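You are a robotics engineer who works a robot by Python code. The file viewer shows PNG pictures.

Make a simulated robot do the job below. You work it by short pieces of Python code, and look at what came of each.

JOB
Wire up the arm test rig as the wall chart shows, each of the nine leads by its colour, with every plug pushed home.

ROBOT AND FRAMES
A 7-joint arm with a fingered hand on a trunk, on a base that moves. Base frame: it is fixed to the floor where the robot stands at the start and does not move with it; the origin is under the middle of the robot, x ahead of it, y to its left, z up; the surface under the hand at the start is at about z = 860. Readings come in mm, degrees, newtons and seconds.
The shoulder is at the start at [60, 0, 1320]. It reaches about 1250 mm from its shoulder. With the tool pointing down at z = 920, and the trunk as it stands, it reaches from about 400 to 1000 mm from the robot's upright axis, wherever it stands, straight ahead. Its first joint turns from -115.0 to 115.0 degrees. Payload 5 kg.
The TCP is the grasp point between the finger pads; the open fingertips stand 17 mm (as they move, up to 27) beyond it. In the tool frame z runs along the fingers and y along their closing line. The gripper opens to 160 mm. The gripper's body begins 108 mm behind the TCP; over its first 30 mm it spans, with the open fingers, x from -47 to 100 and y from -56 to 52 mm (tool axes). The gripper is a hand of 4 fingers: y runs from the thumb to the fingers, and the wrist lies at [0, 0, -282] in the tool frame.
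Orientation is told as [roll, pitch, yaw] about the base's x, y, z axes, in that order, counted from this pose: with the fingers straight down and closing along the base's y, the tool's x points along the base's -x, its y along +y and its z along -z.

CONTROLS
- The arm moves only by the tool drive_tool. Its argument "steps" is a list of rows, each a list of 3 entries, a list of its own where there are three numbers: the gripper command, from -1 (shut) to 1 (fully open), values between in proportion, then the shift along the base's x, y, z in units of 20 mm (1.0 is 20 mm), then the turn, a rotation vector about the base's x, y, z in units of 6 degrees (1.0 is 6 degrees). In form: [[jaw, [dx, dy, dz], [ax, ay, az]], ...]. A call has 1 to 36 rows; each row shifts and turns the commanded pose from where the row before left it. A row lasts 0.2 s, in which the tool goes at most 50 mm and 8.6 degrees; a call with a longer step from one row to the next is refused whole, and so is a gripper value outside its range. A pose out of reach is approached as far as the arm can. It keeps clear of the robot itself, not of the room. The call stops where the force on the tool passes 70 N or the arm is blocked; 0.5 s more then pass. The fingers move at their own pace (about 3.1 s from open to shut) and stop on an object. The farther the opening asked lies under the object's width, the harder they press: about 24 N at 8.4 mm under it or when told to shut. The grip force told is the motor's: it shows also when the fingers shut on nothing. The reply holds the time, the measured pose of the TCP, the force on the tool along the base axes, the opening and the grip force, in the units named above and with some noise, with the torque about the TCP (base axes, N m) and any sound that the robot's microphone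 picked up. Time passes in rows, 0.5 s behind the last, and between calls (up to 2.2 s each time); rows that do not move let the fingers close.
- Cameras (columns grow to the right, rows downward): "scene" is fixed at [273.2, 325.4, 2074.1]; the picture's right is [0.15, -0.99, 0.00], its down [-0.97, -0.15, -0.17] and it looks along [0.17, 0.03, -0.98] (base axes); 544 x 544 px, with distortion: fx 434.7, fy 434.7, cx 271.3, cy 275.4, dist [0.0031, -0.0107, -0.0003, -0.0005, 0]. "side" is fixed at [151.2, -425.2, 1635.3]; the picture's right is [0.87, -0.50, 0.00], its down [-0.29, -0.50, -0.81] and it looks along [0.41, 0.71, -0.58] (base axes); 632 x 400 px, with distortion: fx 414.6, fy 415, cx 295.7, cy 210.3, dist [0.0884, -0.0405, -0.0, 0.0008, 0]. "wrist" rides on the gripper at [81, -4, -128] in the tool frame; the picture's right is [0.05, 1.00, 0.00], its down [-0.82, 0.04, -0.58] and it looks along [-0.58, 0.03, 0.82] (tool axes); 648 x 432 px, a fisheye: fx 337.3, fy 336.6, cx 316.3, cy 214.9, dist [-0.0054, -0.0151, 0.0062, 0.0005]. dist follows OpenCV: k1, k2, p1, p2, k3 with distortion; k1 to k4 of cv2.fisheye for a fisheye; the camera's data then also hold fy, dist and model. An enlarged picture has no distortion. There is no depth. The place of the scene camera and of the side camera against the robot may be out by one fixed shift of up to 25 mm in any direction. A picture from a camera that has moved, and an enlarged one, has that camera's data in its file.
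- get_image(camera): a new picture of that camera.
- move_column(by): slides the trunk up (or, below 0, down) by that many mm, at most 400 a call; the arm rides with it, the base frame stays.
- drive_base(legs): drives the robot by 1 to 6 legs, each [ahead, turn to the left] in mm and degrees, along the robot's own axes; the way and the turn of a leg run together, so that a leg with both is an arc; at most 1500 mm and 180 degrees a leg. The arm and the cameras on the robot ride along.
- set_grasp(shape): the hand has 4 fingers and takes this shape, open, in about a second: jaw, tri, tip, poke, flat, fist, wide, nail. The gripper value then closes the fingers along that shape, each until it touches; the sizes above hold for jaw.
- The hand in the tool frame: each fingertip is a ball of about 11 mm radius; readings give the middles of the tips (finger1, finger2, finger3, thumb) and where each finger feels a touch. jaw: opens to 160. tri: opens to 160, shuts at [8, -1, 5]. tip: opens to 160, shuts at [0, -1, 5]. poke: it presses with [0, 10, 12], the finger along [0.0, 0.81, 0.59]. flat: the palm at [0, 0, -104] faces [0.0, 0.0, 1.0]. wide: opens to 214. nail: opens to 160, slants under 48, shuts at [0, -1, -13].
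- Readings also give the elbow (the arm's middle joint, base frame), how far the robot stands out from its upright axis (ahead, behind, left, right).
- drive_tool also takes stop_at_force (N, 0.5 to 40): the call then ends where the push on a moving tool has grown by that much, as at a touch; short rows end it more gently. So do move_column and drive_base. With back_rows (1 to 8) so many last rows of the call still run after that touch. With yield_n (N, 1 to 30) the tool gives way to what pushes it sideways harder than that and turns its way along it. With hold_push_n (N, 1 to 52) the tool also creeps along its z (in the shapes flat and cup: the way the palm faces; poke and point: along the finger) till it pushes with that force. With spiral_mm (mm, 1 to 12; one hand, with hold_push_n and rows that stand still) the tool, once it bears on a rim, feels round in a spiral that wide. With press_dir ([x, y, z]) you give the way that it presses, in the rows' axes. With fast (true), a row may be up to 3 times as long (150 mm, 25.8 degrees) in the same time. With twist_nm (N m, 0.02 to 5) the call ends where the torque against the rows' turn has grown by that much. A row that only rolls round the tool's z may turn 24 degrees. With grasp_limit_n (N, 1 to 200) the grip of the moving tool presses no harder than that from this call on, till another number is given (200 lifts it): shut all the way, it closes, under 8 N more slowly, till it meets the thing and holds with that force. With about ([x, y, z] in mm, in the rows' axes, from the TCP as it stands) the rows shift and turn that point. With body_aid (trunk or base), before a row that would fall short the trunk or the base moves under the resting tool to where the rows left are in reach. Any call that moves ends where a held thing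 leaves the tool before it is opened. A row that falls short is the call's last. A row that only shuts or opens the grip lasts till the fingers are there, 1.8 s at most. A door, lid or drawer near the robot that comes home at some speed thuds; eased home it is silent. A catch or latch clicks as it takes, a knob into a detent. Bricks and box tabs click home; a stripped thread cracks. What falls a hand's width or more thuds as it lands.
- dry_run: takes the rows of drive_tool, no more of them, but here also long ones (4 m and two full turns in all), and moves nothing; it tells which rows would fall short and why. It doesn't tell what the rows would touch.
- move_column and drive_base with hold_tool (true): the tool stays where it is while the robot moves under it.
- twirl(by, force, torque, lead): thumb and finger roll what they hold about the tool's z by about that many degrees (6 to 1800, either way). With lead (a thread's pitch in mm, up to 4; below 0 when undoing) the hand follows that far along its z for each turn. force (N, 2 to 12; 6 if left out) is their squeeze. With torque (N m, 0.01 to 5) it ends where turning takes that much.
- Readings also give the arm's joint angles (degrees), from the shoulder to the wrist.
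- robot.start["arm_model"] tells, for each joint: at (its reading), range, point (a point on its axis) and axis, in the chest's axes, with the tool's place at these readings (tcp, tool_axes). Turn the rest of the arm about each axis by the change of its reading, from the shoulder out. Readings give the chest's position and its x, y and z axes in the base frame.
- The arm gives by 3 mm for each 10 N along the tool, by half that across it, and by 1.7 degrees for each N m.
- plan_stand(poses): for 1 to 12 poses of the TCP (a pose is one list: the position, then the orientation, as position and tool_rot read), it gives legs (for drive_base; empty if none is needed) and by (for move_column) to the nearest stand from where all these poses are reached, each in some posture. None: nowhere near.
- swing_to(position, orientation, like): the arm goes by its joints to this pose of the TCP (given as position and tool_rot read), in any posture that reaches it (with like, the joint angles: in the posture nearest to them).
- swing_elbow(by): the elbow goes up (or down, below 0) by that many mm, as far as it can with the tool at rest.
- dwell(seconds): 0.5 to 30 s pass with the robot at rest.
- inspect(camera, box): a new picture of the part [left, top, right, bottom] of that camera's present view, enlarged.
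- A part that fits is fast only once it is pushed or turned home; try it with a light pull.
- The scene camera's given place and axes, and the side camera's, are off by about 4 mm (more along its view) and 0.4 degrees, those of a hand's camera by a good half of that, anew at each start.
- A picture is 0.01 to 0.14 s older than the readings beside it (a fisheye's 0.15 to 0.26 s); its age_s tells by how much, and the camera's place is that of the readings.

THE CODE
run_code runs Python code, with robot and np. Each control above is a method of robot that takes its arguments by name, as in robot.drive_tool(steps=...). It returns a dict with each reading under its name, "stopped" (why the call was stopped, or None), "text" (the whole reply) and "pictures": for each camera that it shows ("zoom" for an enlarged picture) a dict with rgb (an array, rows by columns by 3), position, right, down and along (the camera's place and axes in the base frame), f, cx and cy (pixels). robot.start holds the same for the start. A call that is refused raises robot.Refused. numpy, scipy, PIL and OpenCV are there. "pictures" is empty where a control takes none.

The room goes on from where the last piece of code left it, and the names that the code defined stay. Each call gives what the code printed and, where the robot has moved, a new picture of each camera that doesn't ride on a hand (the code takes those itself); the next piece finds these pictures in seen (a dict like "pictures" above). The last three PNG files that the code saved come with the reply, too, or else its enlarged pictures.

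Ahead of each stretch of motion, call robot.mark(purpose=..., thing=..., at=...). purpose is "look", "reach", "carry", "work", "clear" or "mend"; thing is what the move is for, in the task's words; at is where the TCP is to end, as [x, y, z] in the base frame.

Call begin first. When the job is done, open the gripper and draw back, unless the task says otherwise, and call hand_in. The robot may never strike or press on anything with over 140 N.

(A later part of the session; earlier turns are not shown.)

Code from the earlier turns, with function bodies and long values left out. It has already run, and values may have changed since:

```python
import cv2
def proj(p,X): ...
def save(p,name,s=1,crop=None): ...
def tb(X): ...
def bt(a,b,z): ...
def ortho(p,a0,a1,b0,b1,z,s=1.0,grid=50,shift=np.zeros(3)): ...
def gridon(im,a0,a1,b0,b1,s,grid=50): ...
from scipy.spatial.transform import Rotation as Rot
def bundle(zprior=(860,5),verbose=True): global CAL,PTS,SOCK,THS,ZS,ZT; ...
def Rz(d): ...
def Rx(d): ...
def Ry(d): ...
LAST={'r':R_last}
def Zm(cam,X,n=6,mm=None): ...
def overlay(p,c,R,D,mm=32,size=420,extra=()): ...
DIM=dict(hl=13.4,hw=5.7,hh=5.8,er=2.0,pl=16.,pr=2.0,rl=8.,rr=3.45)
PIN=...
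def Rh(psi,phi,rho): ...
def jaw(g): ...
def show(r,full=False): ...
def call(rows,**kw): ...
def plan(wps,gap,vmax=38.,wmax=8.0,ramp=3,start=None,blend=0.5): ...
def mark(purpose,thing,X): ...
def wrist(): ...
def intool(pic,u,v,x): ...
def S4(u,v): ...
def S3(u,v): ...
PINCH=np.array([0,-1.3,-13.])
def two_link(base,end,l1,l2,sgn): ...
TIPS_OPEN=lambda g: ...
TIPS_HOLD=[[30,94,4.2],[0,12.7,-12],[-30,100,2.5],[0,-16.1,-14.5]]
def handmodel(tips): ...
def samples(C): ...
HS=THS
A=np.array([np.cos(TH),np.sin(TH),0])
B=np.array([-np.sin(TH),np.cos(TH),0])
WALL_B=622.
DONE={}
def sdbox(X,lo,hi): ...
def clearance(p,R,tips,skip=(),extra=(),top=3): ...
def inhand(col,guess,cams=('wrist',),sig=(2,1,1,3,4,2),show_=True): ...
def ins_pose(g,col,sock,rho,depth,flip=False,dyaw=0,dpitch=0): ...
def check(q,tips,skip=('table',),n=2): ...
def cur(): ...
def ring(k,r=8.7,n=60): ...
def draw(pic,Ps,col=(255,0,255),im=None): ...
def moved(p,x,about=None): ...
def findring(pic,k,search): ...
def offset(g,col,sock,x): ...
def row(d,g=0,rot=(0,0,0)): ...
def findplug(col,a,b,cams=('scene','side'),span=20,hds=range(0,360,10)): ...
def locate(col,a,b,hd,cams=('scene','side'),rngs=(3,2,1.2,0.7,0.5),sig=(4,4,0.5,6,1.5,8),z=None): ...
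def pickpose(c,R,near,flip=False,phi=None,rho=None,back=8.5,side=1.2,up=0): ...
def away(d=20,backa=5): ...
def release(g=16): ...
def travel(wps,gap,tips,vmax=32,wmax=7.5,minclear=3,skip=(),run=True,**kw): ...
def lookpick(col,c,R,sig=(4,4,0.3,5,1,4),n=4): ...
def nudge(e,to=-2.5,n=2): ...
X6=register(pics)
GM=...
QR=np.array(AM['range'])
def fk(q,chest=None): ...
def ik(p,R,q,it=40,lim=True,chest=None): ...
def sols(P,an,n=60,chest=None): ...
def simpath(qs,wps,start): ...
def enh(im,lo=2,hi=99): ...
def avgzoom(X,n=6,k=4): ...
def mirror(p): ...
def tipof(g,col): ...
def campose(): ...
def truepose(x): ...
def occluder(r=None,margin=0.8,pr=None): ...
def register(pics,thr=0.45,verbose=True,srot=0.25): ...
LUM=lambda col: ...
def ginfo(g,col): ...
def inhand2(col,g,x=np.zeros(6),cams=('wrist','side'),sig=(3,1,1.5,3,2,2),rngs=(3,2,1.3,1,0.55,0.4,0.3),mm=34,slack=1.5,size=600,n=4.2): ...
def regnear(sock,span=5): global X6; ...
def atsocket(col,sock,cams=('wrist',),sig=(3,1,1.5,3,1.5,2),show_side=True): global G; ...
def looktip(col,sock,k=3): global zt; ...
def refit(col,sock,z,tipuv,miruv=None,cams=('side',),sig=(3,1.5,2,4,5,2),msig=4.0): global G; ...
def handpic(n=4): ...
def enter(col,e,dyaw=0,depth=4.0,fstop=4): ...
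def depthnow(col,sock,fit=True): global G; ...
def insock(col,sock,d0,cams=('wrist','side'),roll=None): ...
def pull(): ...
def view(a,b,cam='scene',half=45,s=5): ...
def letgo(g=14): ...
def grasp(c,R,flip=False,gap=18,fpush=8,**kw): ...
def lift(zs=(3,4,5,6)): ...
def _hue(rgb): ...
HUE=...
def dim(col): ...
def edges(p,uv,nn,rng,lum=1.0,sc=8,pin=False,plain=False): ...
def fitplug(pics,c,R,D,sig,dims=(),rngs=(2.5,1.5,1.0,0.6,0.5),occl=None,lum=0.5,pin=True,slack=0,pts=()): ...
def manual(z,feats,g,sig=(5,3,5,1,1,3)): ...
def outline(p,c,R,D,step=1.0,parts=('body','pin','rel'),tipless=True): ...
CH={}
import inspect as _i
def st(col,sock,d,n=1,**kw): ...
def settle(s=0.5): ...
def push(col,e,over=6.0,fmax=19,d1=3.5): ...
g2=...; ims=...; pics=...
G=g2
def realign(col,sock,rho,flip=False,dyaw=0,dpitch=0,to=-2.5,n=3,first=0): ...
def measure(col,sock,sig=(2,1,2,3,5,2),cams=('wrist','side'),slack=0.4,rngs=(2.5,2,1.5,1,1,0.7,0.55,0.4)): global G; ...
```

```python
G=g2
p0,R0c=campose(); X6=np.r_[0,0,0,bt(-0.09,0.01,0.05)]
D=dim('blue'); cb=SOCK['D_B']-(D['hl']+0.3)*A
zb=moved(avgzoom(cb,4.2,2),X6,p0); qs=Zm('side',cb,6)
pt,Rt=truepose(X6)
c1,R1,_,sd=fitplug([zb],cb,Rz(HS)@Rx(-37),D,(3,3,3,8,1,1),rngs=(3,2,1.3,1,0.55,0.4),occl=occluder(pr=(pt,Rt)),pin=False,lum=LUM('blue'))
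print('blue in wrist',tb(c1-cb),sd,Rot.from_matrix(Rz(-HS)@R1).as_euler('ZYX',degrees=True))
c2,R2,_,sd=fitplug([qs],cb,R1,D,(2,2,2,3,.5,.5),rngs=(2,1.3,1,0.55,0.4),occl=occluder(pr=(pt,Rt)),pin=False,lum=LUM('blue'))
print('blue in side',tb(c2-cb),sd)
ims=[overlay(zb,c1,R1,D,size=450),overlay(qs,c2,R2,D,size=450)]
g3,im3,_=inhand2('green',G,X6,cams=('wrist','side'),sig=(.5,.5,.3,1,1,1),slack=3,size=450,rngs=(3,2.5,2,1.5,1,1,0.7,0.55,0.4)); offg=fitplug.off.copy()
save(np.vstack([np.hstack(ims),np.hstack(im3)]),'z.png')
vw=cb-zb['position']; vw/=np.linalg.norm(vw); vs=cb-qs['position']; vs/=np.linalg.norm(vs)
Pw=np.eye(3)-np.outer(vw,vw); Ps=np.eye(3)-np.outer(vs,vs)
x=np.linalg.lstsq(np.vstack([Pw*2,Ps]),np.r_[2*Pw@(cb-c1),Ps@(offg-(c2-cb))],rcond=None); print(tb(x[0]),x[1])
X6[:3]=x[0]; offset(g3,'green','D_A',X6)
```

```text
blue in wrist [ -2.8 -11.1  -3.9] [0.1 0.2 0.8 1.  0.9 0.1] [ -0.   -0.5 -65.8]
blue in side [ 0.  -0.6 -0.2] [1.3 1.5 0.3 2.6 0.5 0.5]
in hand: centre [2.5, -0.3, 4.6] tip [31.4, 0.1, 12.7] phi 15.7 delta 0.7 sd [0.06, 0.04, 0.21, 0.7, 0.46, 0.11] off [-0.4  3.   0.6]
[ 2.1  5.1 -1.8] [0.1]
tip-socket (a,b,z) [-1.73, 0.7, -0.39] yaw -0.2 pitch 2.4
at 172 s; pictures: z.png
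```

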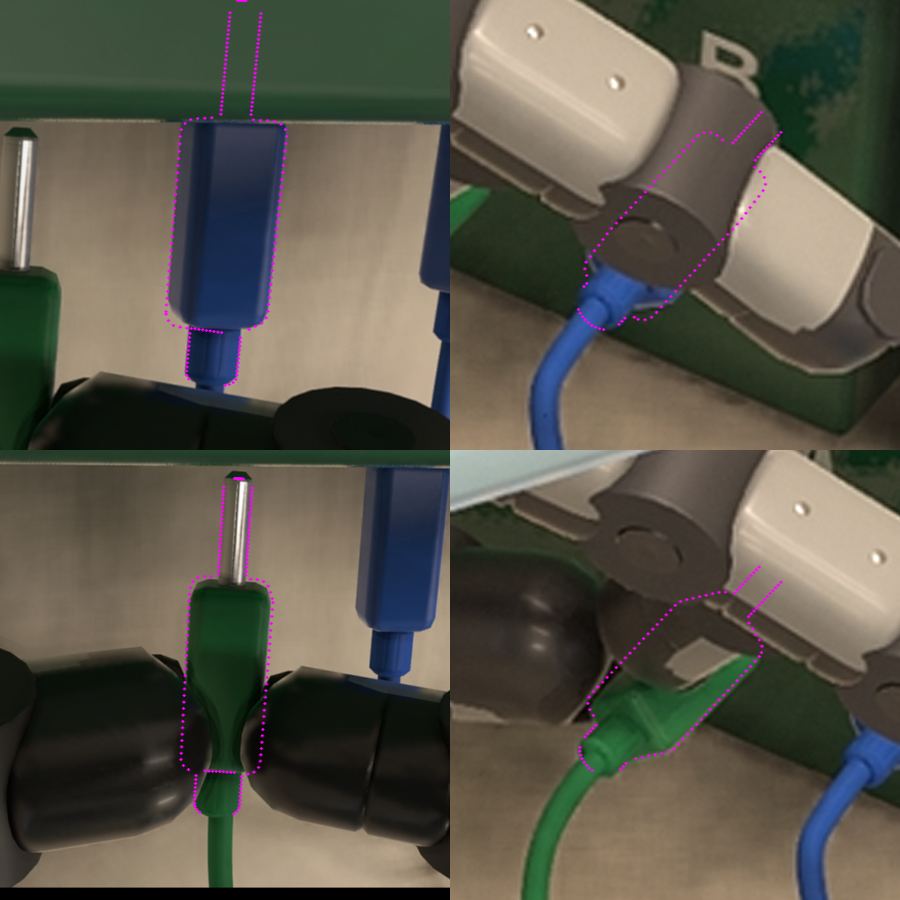

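```python
def rect(p,c,ex,ey,hx,hy,s=10):
    xs=np.arange(-hx,hx,1/s); ys=np.arange(hy,-hy,-1/s); XX,YY=np.meshgrid(xs,ys)
    P=c+XX.reshape(-1,1)*ex+YY.reshape(-1,1)*ey; uv=proj(p,P).reshape(*XX.shape,2).astype(np.float32)
    return cv2.remap(p['rgb'],uv[...,0],uv[...,1],cv2.INTER_CUBIC)
old=pics[0]; print(old['cam'])
X6t=X6.copy(); new=moved(avgzoom(cb+10*B,4.2,2),X6t,p0)
v=cb-old['position']; v-=A*(v@A); v/=np.linalg.norm(v); ex=np.cross(v,A); ex*=-np.sign(ex@B); print(tb(ex))
i1=rect(old,cb-5*A,ex,A,14,26); i2=rect(new,cb-5*A,ex,A,14,26)
for im in (i1,i2):
    t=np.log(im.astype(float)+12)@HUE['blue']
    for y in (120,200,280,385):
        pr_=t[y-8:y+8].mean(0); ab=np.where(pr_>(pr_[:20].mean()+pr_.max())/2*0.7+0.3*pr_[:20].mean())[0]; print(y,(ab[0]-140)/10,(ab[-1]-140)/10,((ab[0]+ab[-1])/2-140)/10,end=' | ')
    print()
for im in (i1,i2): im[:,140]=(255,0,255)
save(np.hstack([enh(i1),enh(i2)]),'z.png',1.5)
```

```text
wrist
[-0.  -0.7  0.7]
120 -5.4 6.5 0.55 | 200 -6.1 6.4 0.15 | 280 -5.4 6.3 0.45 | 385 -7.9 3.6 -2.15 | 
120 -6.7 6.5 -0.1 | 200 -5.5 6.4 0.45 | 280 -5.3 6.3 0.5 | 385 -3.7 3.0 -0.35 |
at 172 s; pictures: z.png
```

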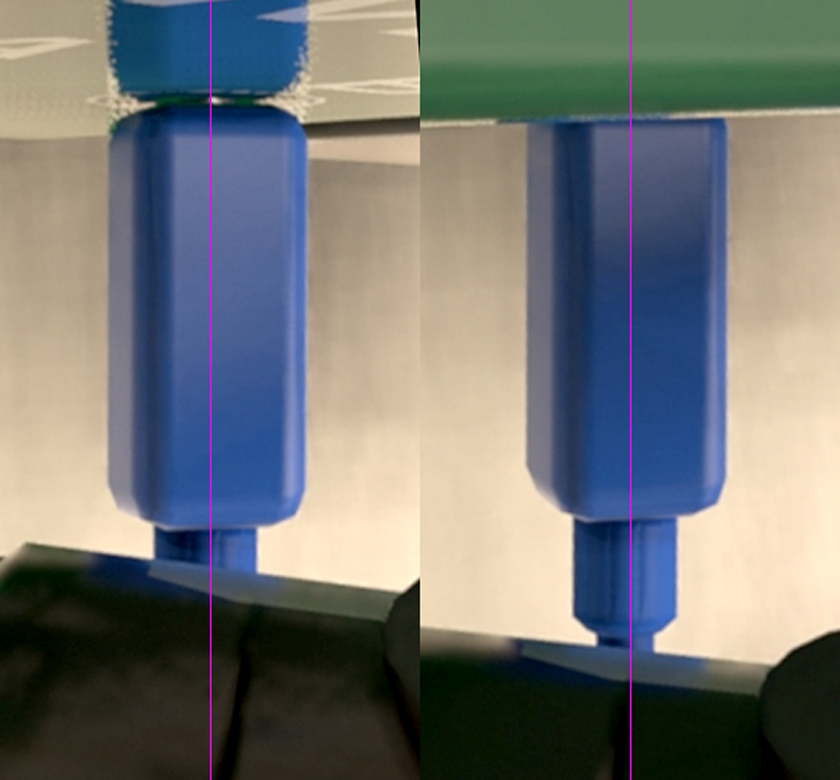

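```python
G=g3; e=offset(G,'green','D_A',X6)
ok=push('green',e); print(ok)
z=handpic(3); save(enh(z['rgb']),'z.png',1)
```

```text
tip-socket (a,b,z) [-1.73, 0.7, -0.39] yaw -0.2 pitch 2.4
t 173.7 pinch(tb) [712.8 -22.2 912.5] ang [-1.  18.1 36.8] F(tb) [-0.8 -0.3  1.7] gap 1.1 grip 17.0 stop stopped in row 4: the force on the tool changed by as much as was asked; the commanded pose now lies on the row's line, as far along as the tool got
    touch: [-, [-0.1, 4.7, -0.7], -, [0.7, -6.9, -1.2]]
    joints allow a turn about the tool's z of: [200.0, -170.0]
    stopped in row 4: the force on the tool changed by as much as was asked; the commanded pose now lies on the row's line, as far along as the tool got
   resistance at the mouth
False
at 174 s; pictures: scene, side, z.png
```

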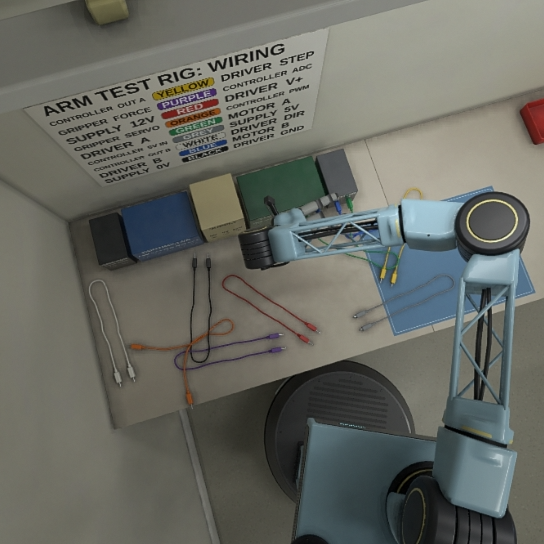

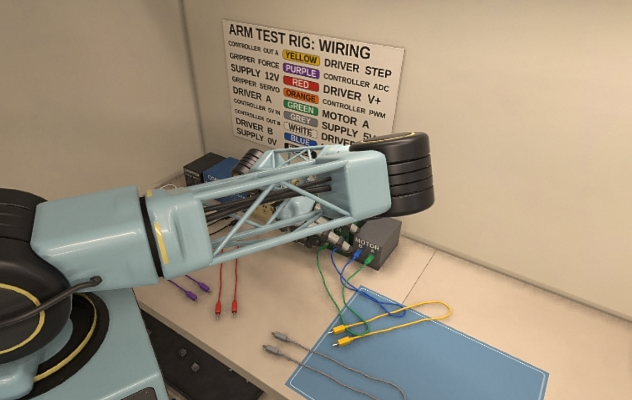

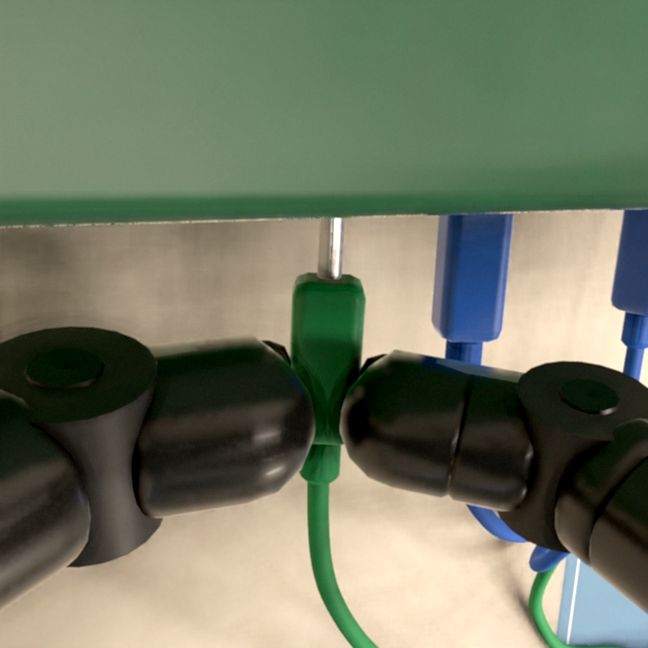

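```python
r=settle(); show(r)
p0,_=campose(); X6[:3]=bt(1,3,-1)
new2=moved(avgzoom(cb+10*B,4.2,2),X6,p0)
i3=rect(new2,cb-5*A,ex,A,14,26); i2=rect(new,cb-5*A,ex,A,14,26)
tm=i2[90:400,50:230]; res_=cv2.matchTemplate(cv2.copyMakeBorder(i3,60,60,60,60,cv2.BORDER_REPLICATE),tm,cv2.TM_CCOEFF_NORMED); _,mx,_,loc=cv2.minMaxLoc(res_)
dx=(loc[0]-110)/10; dy=-(loc[1]-150)/10; print(mx,dx,dy)
X6[:3]-=dx*ex+dy*A
g4,im3,_=inhand2('green',G,X6,cams=('wrist','side'),sig=(1,.5,.5,1,2,1),slack=2,size=450,rngs=(3,2.5,2,1.5,1,1,0.7,0.55,0.4))
offset(g4,'green','D_A',X6)
save(np.hstack(im3),'z.png')
```

```text
t 174.2 pinch(tb) [712.7 -22.3 912.5] ang [-1.  18.1 36.8] F(tb) [-0.4  0.3  0.1] gap 0.9 grip 10.6 stop None
    mean force: [-0.42, 0.09, -0.12]
    touch: [-, [-0.4, 5.6, -1.8], -, [0.7, -6.9, -1.2]]
0.9195170402526855 0.7 1.0
in hand: centre [1.0, -0.1, 5.7] tip [30.5, -0.2, 10.7] phi 9.7 delta -0.2 sd [0.1, 0.04, 0.39, 0.7, 0.52, 0.13] off [1.9 0.8 2.4]
tip-socket (a,b,z) [-0.8, 0.27, 1.22] yaw 4.1 pitch 6.6
at 174 s; pictures: scene, side, z.png
```

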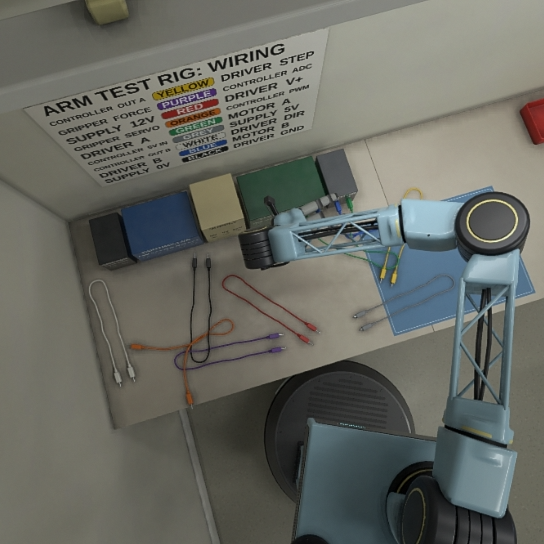

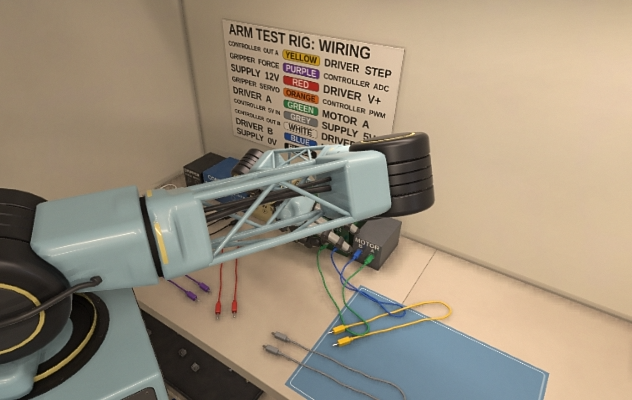

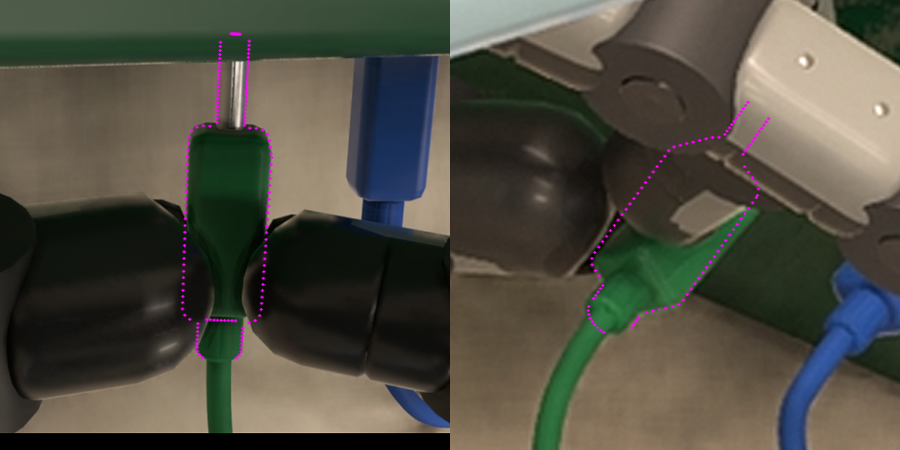

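```python
pt,Rt=truepose(X6); print(tb(X6[:3]),tb(pt))
D=dim('green'); c=pt+Rt@G[0]; R=Rt@G[1]
zw=moved(avgzoom(c-X6[:3],4.2,3),X6,p0); qs2=Zm('side',c,6)
qs2['rgb']=np.mean([Zm('side',c,6)['rgb'] for _ in range(4)],0).round().astype(np.uint8)
for dp in (0,-5):
    c5,R5,_,sd=fitplug([zw,qs2],c,R@Ry(dp),D,(2,1,2,3,6,2),rngs=(2.5,2,1.5,1,1,0.7,0.55,0.4),occl=occluder(pr=(pt,Rt)),pin=False,slack=0.5,lum=LUM('green'))
    g5=(Rt.T@(c5-pt),Rt.T@R5); print(ginfo(g5,'green'),sd,tb(fitplug.off)); offset(g5,'green','D_A',X6)
save(np.hstack([enh(overlay(zw,c5,R5,D,size=600)),enh(overlay(qs2,c5+fitplug.off,R5,D,size=600,mm=25))]),'z.png')
```

```text
[ 0.   3.5 -1.5] [717.2 -27.9 902.5]
centre [1.8, -0.3, 5.7] tip [30.7, -0.5, 13.7] phi 15.4 delta -0.5 [0.2 0.1 0.4 1.4 0.6 0.3] [ 0.8 -0.1  0.8]
tip-socket (a,b,z) [0.26, -1.17, -1.12] yaw 0.8 pitch 1.9
centre [1.8, -0.3, 5.6] tip [30.8, -0.5, 13.6] phi 15.3 delta -0.4 [0.2 0.1 0.4 1.5 0.6 0.2] [ 0.8 -0.1  0.8]
tip-socket (a,b,z) [0.27, -1.12, -1.01] yaw 0.8 pitch 2.0
at 174 s; pictures: z.png
```

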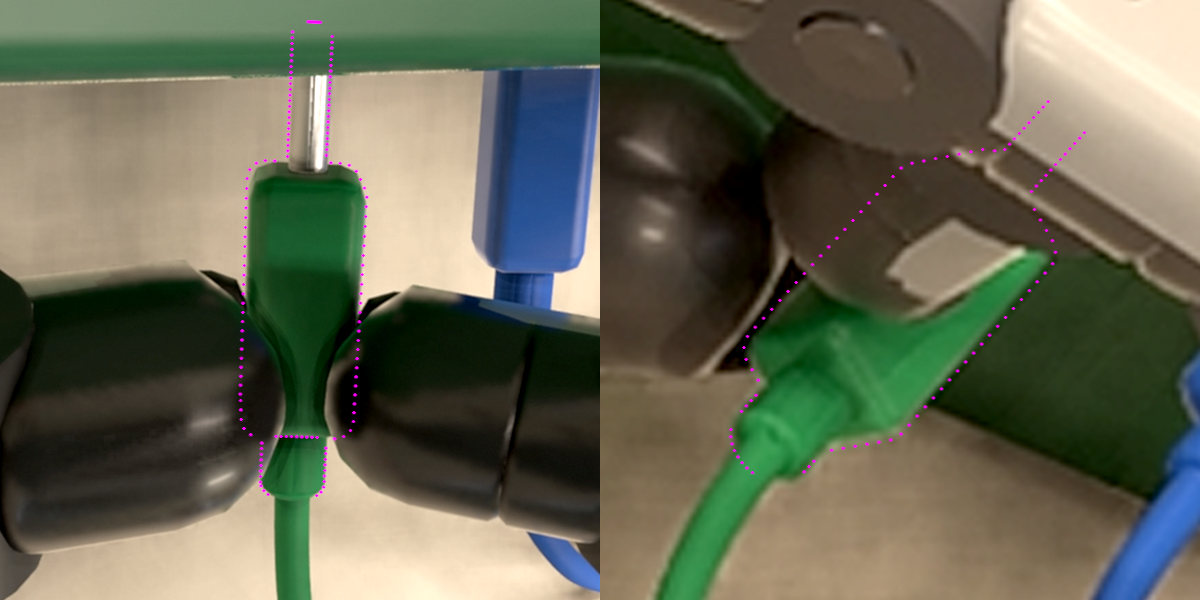

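```python
ims=[]; RP={}
for k in ('D_B','M_B','M_A'):
    cc=SOCK[k]-20*A; z=avgzoom(cc-X6[:3],6,3); RP[k]=z; zz_=moved(z,X6,p0)
    v=cc-zz_['position']; v-=A*(v@A); v/=np.linalg.norm(v); ex_=np.cross(v,A); ex_*=-np.sign(ex_@B); print(k,np.round(tb(ex_*100))/100)
    im=enh(rect(zz_,cc,ex_,A,12,25,14)); im[:,168]=(255,0,255); im[::14,168-50]=(255,255,0); im[::14,168+50]=(255,255,0); ims.append(im)
save(np.hstack(ims),'z.png')
save(enh(robot.get_image(camera='wrist')['pictures']['wrist']['rgb']),'s.png',2)
```

```text
D_B [-0.  -0.7  0.7]
M_B [ 0.  -0.5  0.8]
M_A [ 0.  -0.5  0.9]
at 174 s; pictures: z.png, s.png
```

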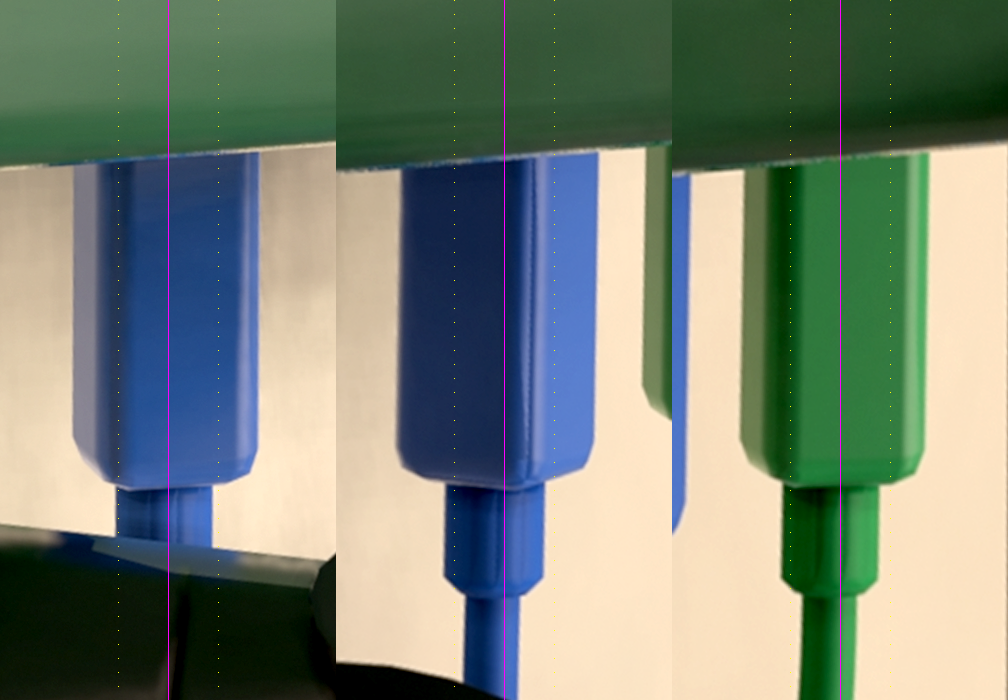

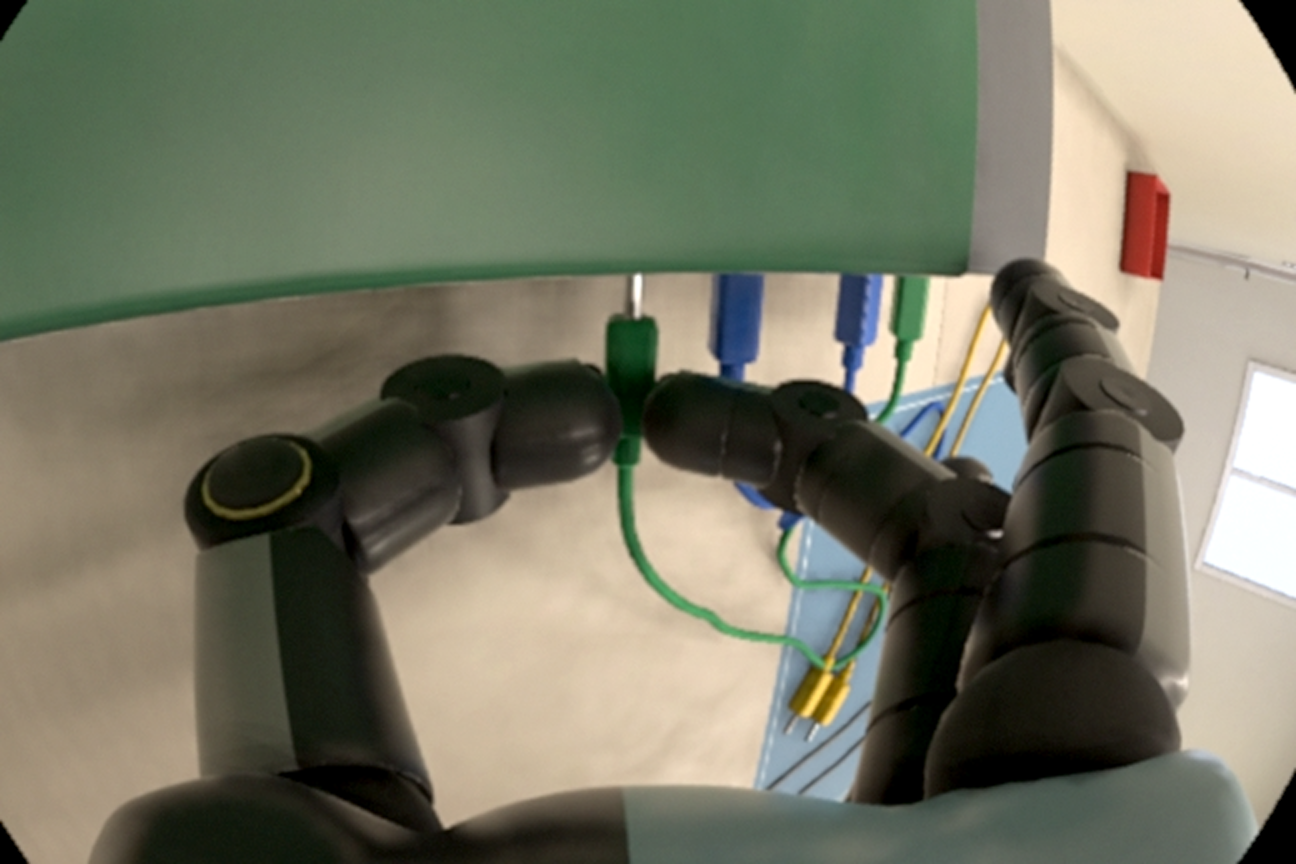

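```python
def mf(r):
    for l in r['text'].split('\n'):
        if l.startswith('mean force'): return tb(np.array(eval(l.split(':')[1])))
r=call([row((0.3,0.4,0.1)),row((1.2,0,0))]+[row((0,0,0))]*3); show(r); print(mf(r))
z=handpic(3); save(enh(z['rgb']),'z.png',1)
```

```text
t 175.3 pinch(tb) [713.4 -22.1 912.5] ang [-1.  18.1 36.8] F(tb) [-1.9  0.8  0.9] gap 1.2 grip 11.1 stop None
    mean force: [-1.74, -0.39, 0.65]
    touch: [-, [-0.6, 4.9, -0.8], -, [2.6, -7.0, -1.2]]
    joints allow a turn about the tool's z of: [200.0, -170.0]
[-1.7  0.4  0.7]
at 175 s; pictures: scene, side, z.png
```

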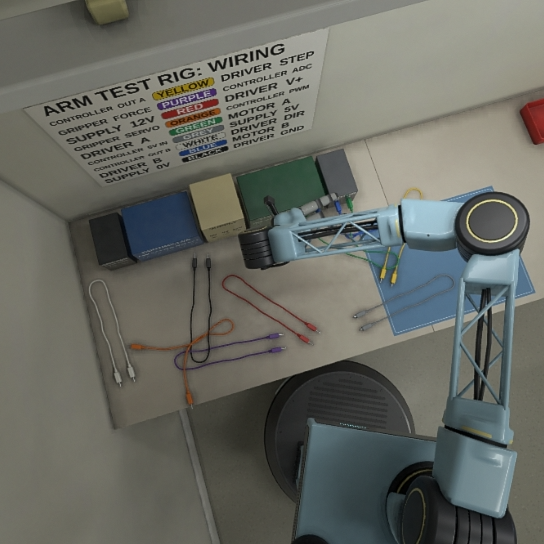

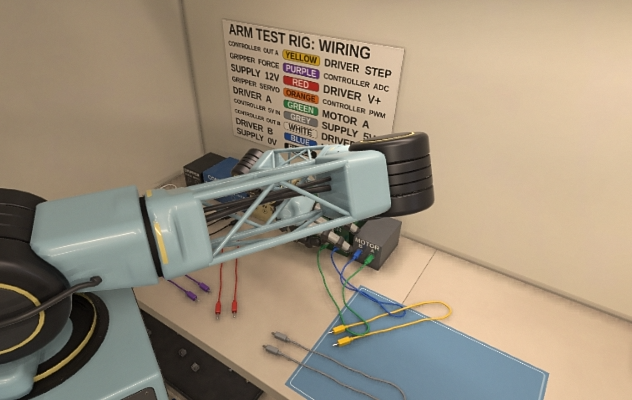

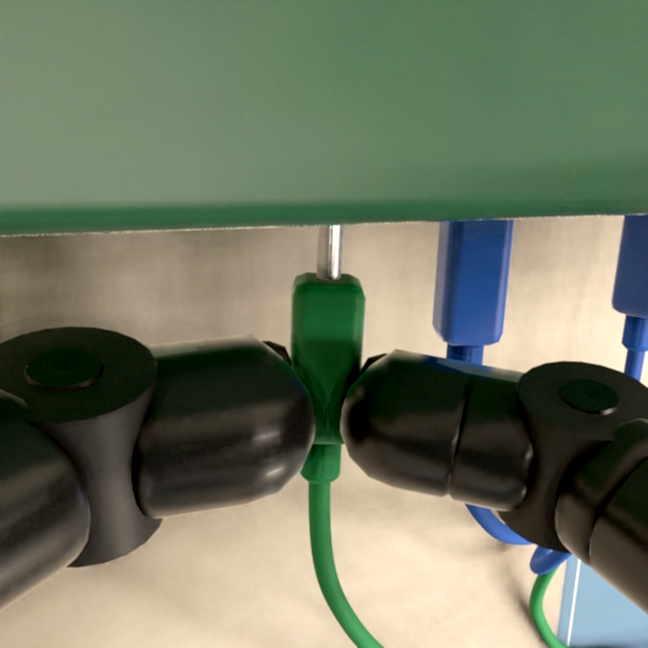

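```python
r=call([row((0,0.7,0.95)),row((0.6,0,0))]+[row((0,0,0))]*3); show(r); print(mf(r))
z=handpic(3); save(enh(z['rgb']),'z.png',1)
```

```text
t 176.4 pinch(tb) [715.2 -22.2 914.3] ang [-1.  18.1 36.8] F(tb) [-0.7 -0.9 -1. ] gap 0.9 grip 10.5 stop None
    mean force: [-0.18, -0.71, -0.58]
    touch: [-, [-0.3, 4.3, -0.8], -, [1.2, -6.7, -0.9]]
    joints allow a turn about the tool's z of: [200.0, -170.0]
[-0.5 -0.6 -0.6]
at 176 s; pictures: scene, side, z.png
```

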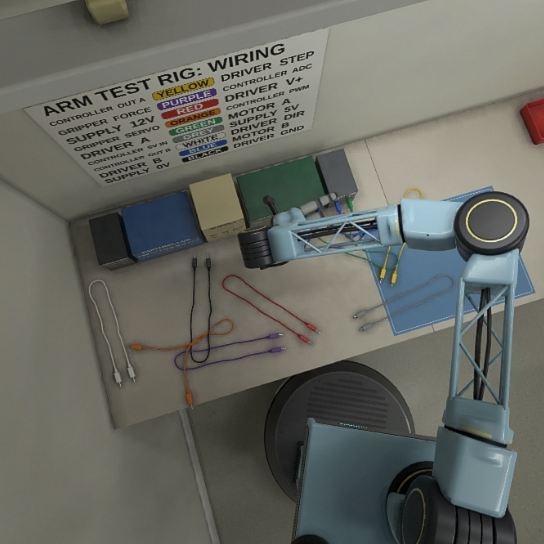

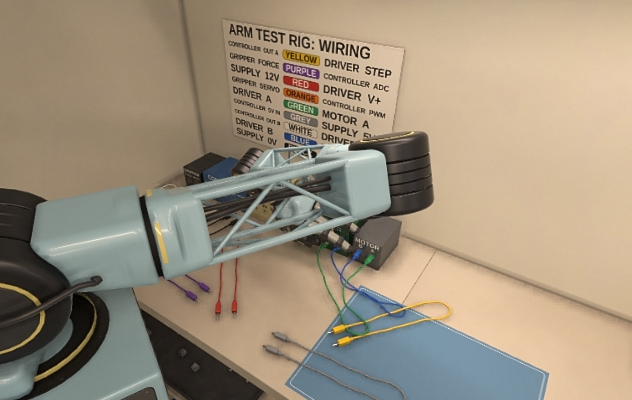

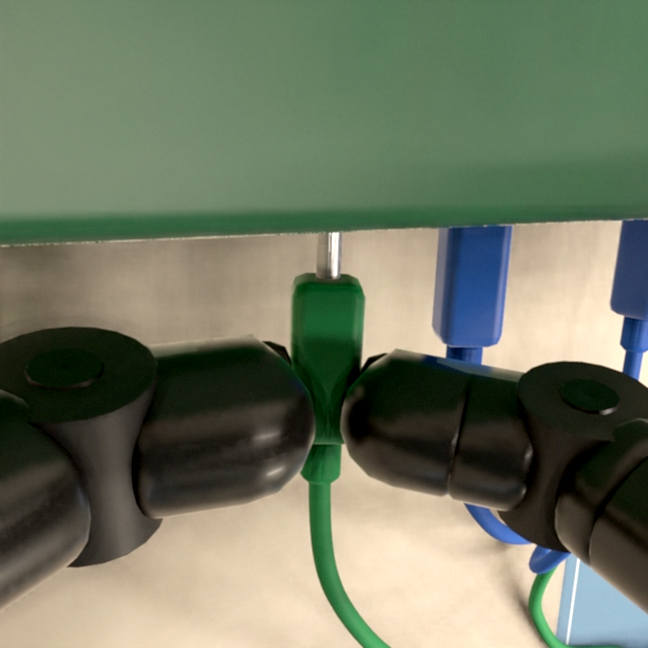

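```python
r=call([row((2,-0.25,-0.25))]+[row((3,0,0))]*6,stop_at_force=19); show(r)
z=handpic(3); save(enh(z['rgb']),'z.png',1)
```

```text
t 178.1 pinch(tb) [730.2 -20.2 914.7] ang [-0.9 17.8 36.8] F(tb) [-16.4  -0.9   1.8] gap 0.8 grip 24.2 stop None
    touch: [-, [0.0, 4.7, -0.9], -, [0.2, -7.3, -0.4]]
    joints allow a turn about the tool's z of: [110.0, -160.0]
    heard: snap
at 178 s; pictures: scene, side, z.png
```

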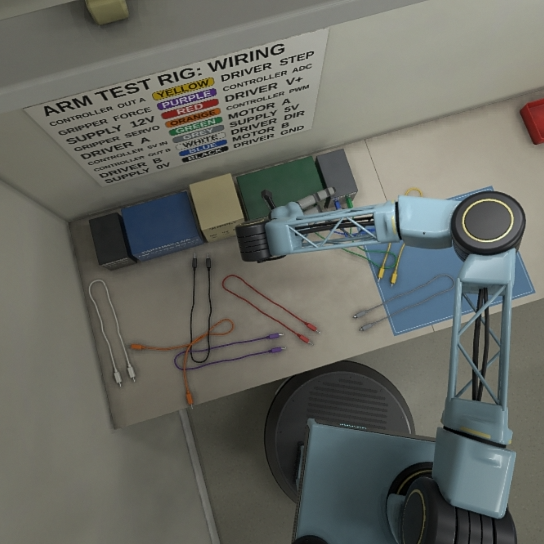

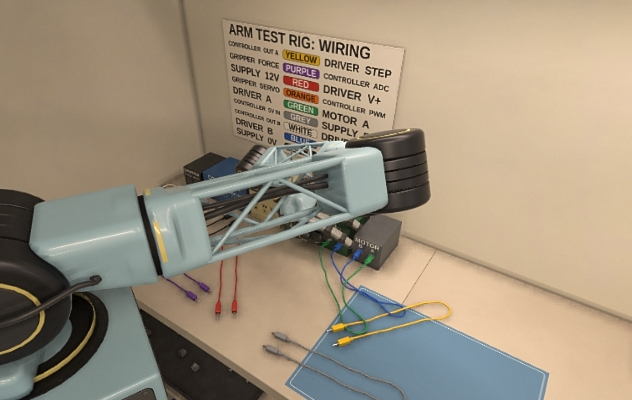

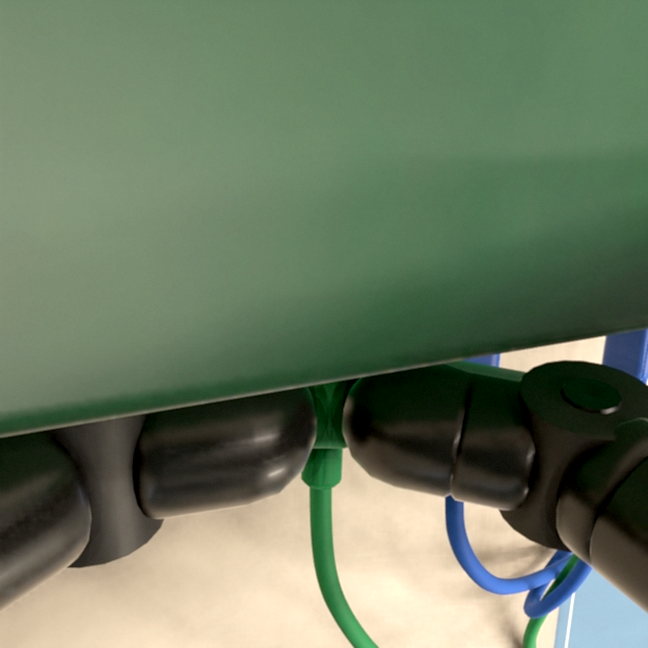

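```python
DONE['D_A']='green'; r=pull(); mark('clear','green plug',cur()[0]); r=letgo(); show(r)
def big(a0,a1,b0,b1,s=2.6,cam='scene',n=2.0):
    z=Zm(cam,bt((a0+a1)/2,(b0+b1)/2,ZT+4),n); z['rgb']=np.mean([z['rgb']]+[Zm(cam,bt((a0+a1)/2,(b0+b1)/2,ZT+4),n)['rgb'] for _ in range(2)],0).round().astype(np.uint8)
    return gridon(enh(ortho(z,a0,a1,b0,b1,ZT+4,s)),a0,a1,b0,b1,s,50)
save(big(310,770,20,630,2.3,n=2.0),'z.png')
```

```text
pull: F [ 2.6 -0.2  1. ] moved -0.3 []
t 180.9 pinch(tb) [730.  -20.1 914.6] ang [-1.2 18.2 36.9] F(tb) [-0.4  0.2 -0.1] gap 14.6 grip 0.0 stop None
    joints allow a turn about the tool's z of: [110.0, -170.0]
at 181 s; pictures: scene, side, z.png
```

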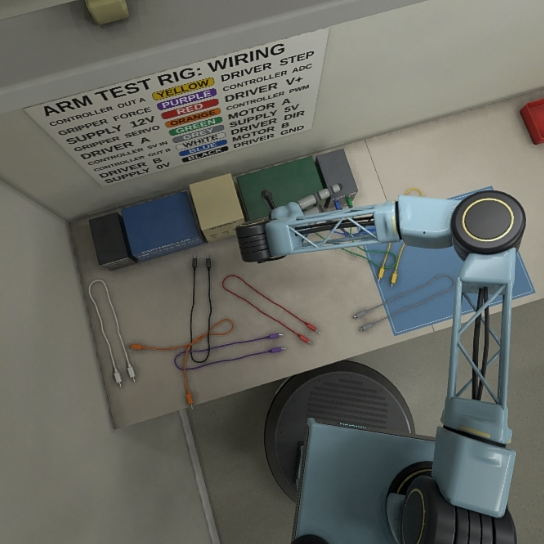

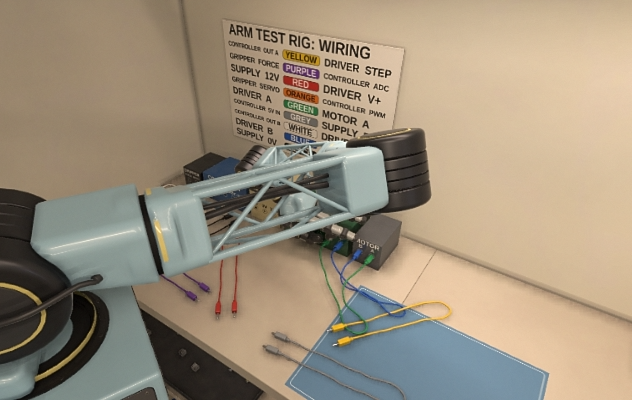

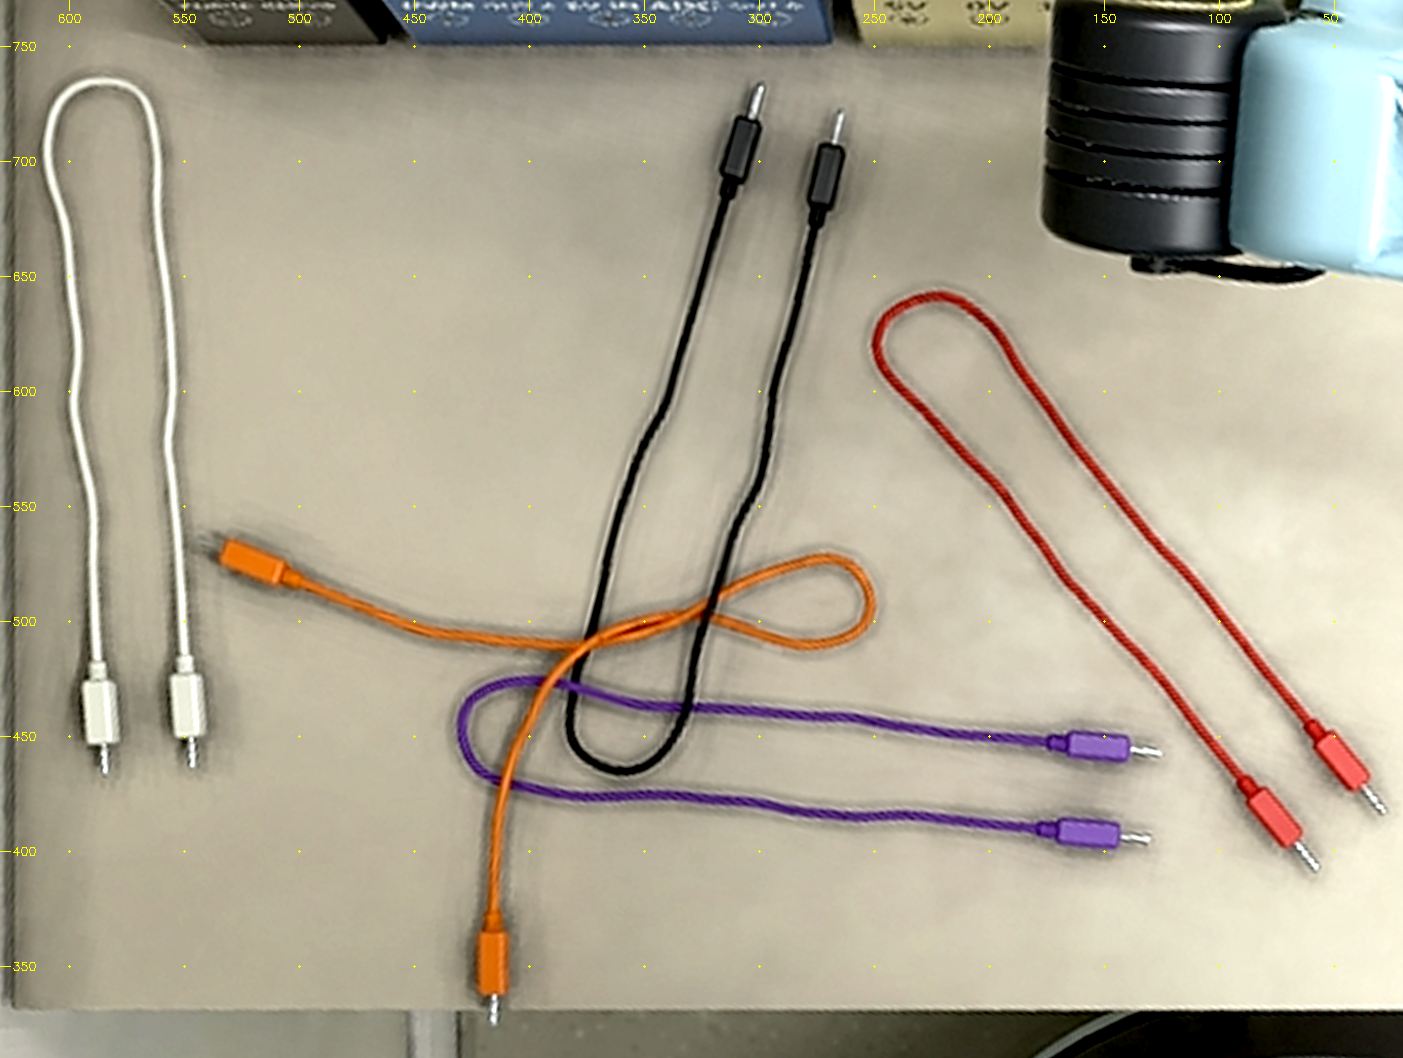

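```python
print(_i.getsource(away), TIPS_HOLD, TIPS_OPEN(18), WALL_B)
c,R,ims=locate('purple',408,157,-93)
save(np.hstack(ims),'z.png',1.5)
P0,a0=cur(); Pk,ak=pickpose(c,R,a0[0],flip=True,rho=9.5,back=9); print(tb(Pk),ak-[HS,0,0])
Rk=Rh(*ak); print(clearance(Pk-Rk@PINCH,Rk,TIPS_OPEN(18)))
for rho in (35,40,45,50):
    Ph,ah,Rh_,ph=ins_pose(GM,'purple','G_FORCE',rho,14,True); print(rho,ah-[HS,0,0],clearance(ph,Rh_,TIPS_HOLD),clearance(ph,Rh_,TIPS_OPEN(14)))
```

```text
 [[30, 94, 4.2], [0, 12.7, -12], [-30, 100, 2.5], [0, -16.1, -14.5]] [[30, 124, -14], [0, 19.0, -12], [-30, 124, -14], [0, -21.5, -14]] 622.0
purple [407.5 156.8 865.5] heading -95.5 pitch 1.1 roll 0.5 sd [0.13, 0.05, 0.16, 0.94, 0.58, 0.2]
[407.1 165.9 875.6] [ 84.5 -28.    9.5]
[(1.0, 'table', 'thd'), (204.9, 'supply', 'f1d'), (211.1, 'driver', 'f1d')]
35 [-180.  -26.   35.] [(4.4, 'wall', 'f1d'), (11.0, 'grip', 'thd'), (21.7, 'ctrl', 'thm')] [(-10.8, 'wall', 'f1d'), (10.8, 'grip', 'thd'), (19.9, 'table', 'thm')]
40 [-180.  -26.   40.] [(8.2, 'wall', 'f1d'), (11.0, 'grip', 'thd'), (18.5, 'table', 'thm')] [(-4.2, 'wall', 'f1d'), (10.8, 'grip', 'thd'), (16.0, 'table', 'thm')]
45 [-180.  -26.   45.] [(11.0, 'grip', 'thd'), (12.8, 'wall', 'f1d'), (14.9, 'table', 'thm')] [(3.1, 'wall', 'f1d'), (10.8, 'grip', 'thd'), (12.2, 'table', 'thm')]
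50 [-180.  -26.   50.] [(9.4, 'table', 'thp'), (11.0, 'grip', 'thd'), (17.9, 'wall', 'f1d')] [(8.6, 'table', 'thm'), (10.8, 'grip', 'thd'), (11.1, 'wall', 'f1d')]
at 181 s; pictures: z.png
```

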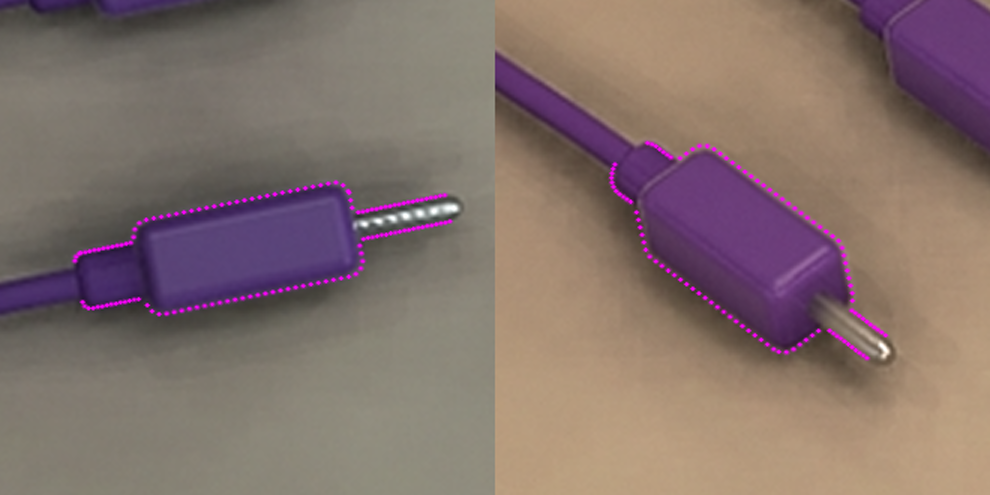

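```python
print(QR.T, LAST['r']['joint angles'])
def rows_of(wps,start=None,gap=0,v=32,w=7.5): return plan(wps,gap,v,w,start=start)[0]
def dry(wps,start=None):
    """coarse dry run through several waypoints from the present pose"""
    rows,q=plan(wps,0,150,30,ramp=1); n=len(rows)
    t=robot.dry_run(steps=rows[:36])['text']; print(n,t[:600]); return t
Ph,ah,_,_=ins_pose(GM,'purple','G_FORCE',47,-3,True); ah[0]+=360
w0=[away(22,5),(bt(640,20,ZT+150),np.array([HS+15,10,25])),(Pk+[0,0,70],(ak*0.9+0.1*np.array([HS,0,15]))),(Pk+[0,0,18],ak)]
w1=[(Pk+[0,0,90],ak),(bt(560,400,ZT+150),np.array([HS+150,-28,25])),(Ph-40*A+[0,0,15],ah),(Ph+17*A,ah)]
dry(w0); dry(w0+w1)
o=simpath(LAST['r']['joint angles'],w0+w1,cur()); print(np.round(o[::5]).astype(int))
```

```text
[[-112.  -18. -147.    2. -164. -115. -172.]
 [ 112.  155.  147.  147.  164.  115.  172.]] [7.1, 89.0, 65.2, 106.0, 57.4, -97.1, -16.2]
4 every row is in reach
fingertips at the last pose, as now bent (base frame): [[405.0, 390.0, 900.0], [315.0, 328.0, 895.0], [419.0, 338.0, 927.0], [279.0, 316.0, 890.0]]
9 every row is in reach
fingertips at the last pose, as now bent (base frame): [[374.0, 844.0, 990.0], [434.0, 784.0, 921.0], [431.0, 850.0, 1007.0], [445.0, 759.0, 894.0]]
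[[   7   89   65  106   57  -97  -16    0]
 [  14   84   74  119   66  -96  -20    0]
 [  13   85   78  129   77  -94  -34    0]
 [  -1   88   74  131   86  -98  -44    0]
 [ -11   91   66  129   82 -101  -55    0]
 [ -16   84   73  129   82 -103  -68    0]
 [ -21   80   72  125   66  -95  -92    0]
 [ -19   80   69  121   46  -74 -113    0]
 [ -14   92   65  107   23  -39 -123    0]]
at 181 s; pictures: scene, side
```

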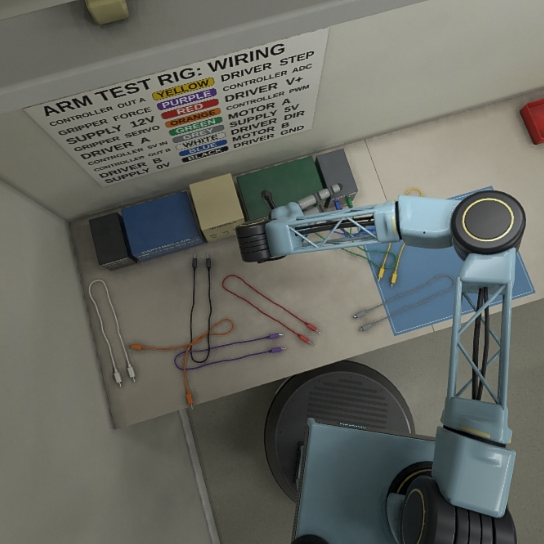

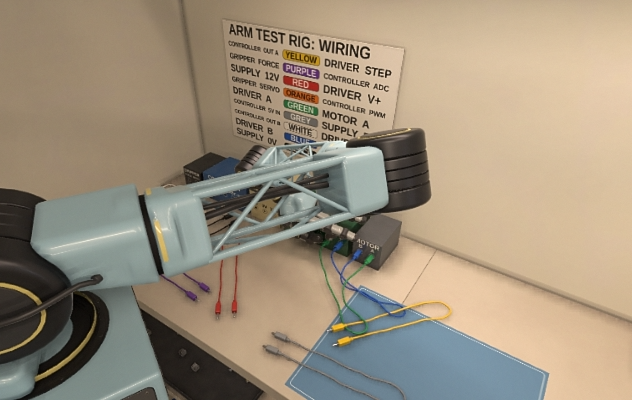

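```python
mark('reach','purple plug',Pk)
r=travel(w0,lambda f,q:14+4*min(1,3*f),TIPS_OPEN(18),skip=('D_A',))
r=settle()
c,R,im=lookpick('purple',c,R)
save(im,'z.png')
```

```text
rows 18 clear [(11.7, 'driver', 'thd', 0), (19.0, 'table', 'thd', 17)]
t 184.9 pinch(tb) [407.4 164.  892.3] ang [ 84.3 -28.2   9.3] F(tb) [ 0.1 -0.  -0.7] gap 16.6 grip 0.0 stop None
    joints allow a turn about the tool's z of: [230.0, -120.0]
   rows 18 err [ 0.3 -1.8 -1.3] [-0.2 -0.2 -0.2] q [-13.4, 87.8, 61.9, 128.3, 82.4, -95.1, -54.2]
wrist fit [407.5 155.6 865.3] heading -94.9 roll 2.8 shift [-0.  -1.2 -0.2]
at 185 s; pictures: scene, side, z.png
```

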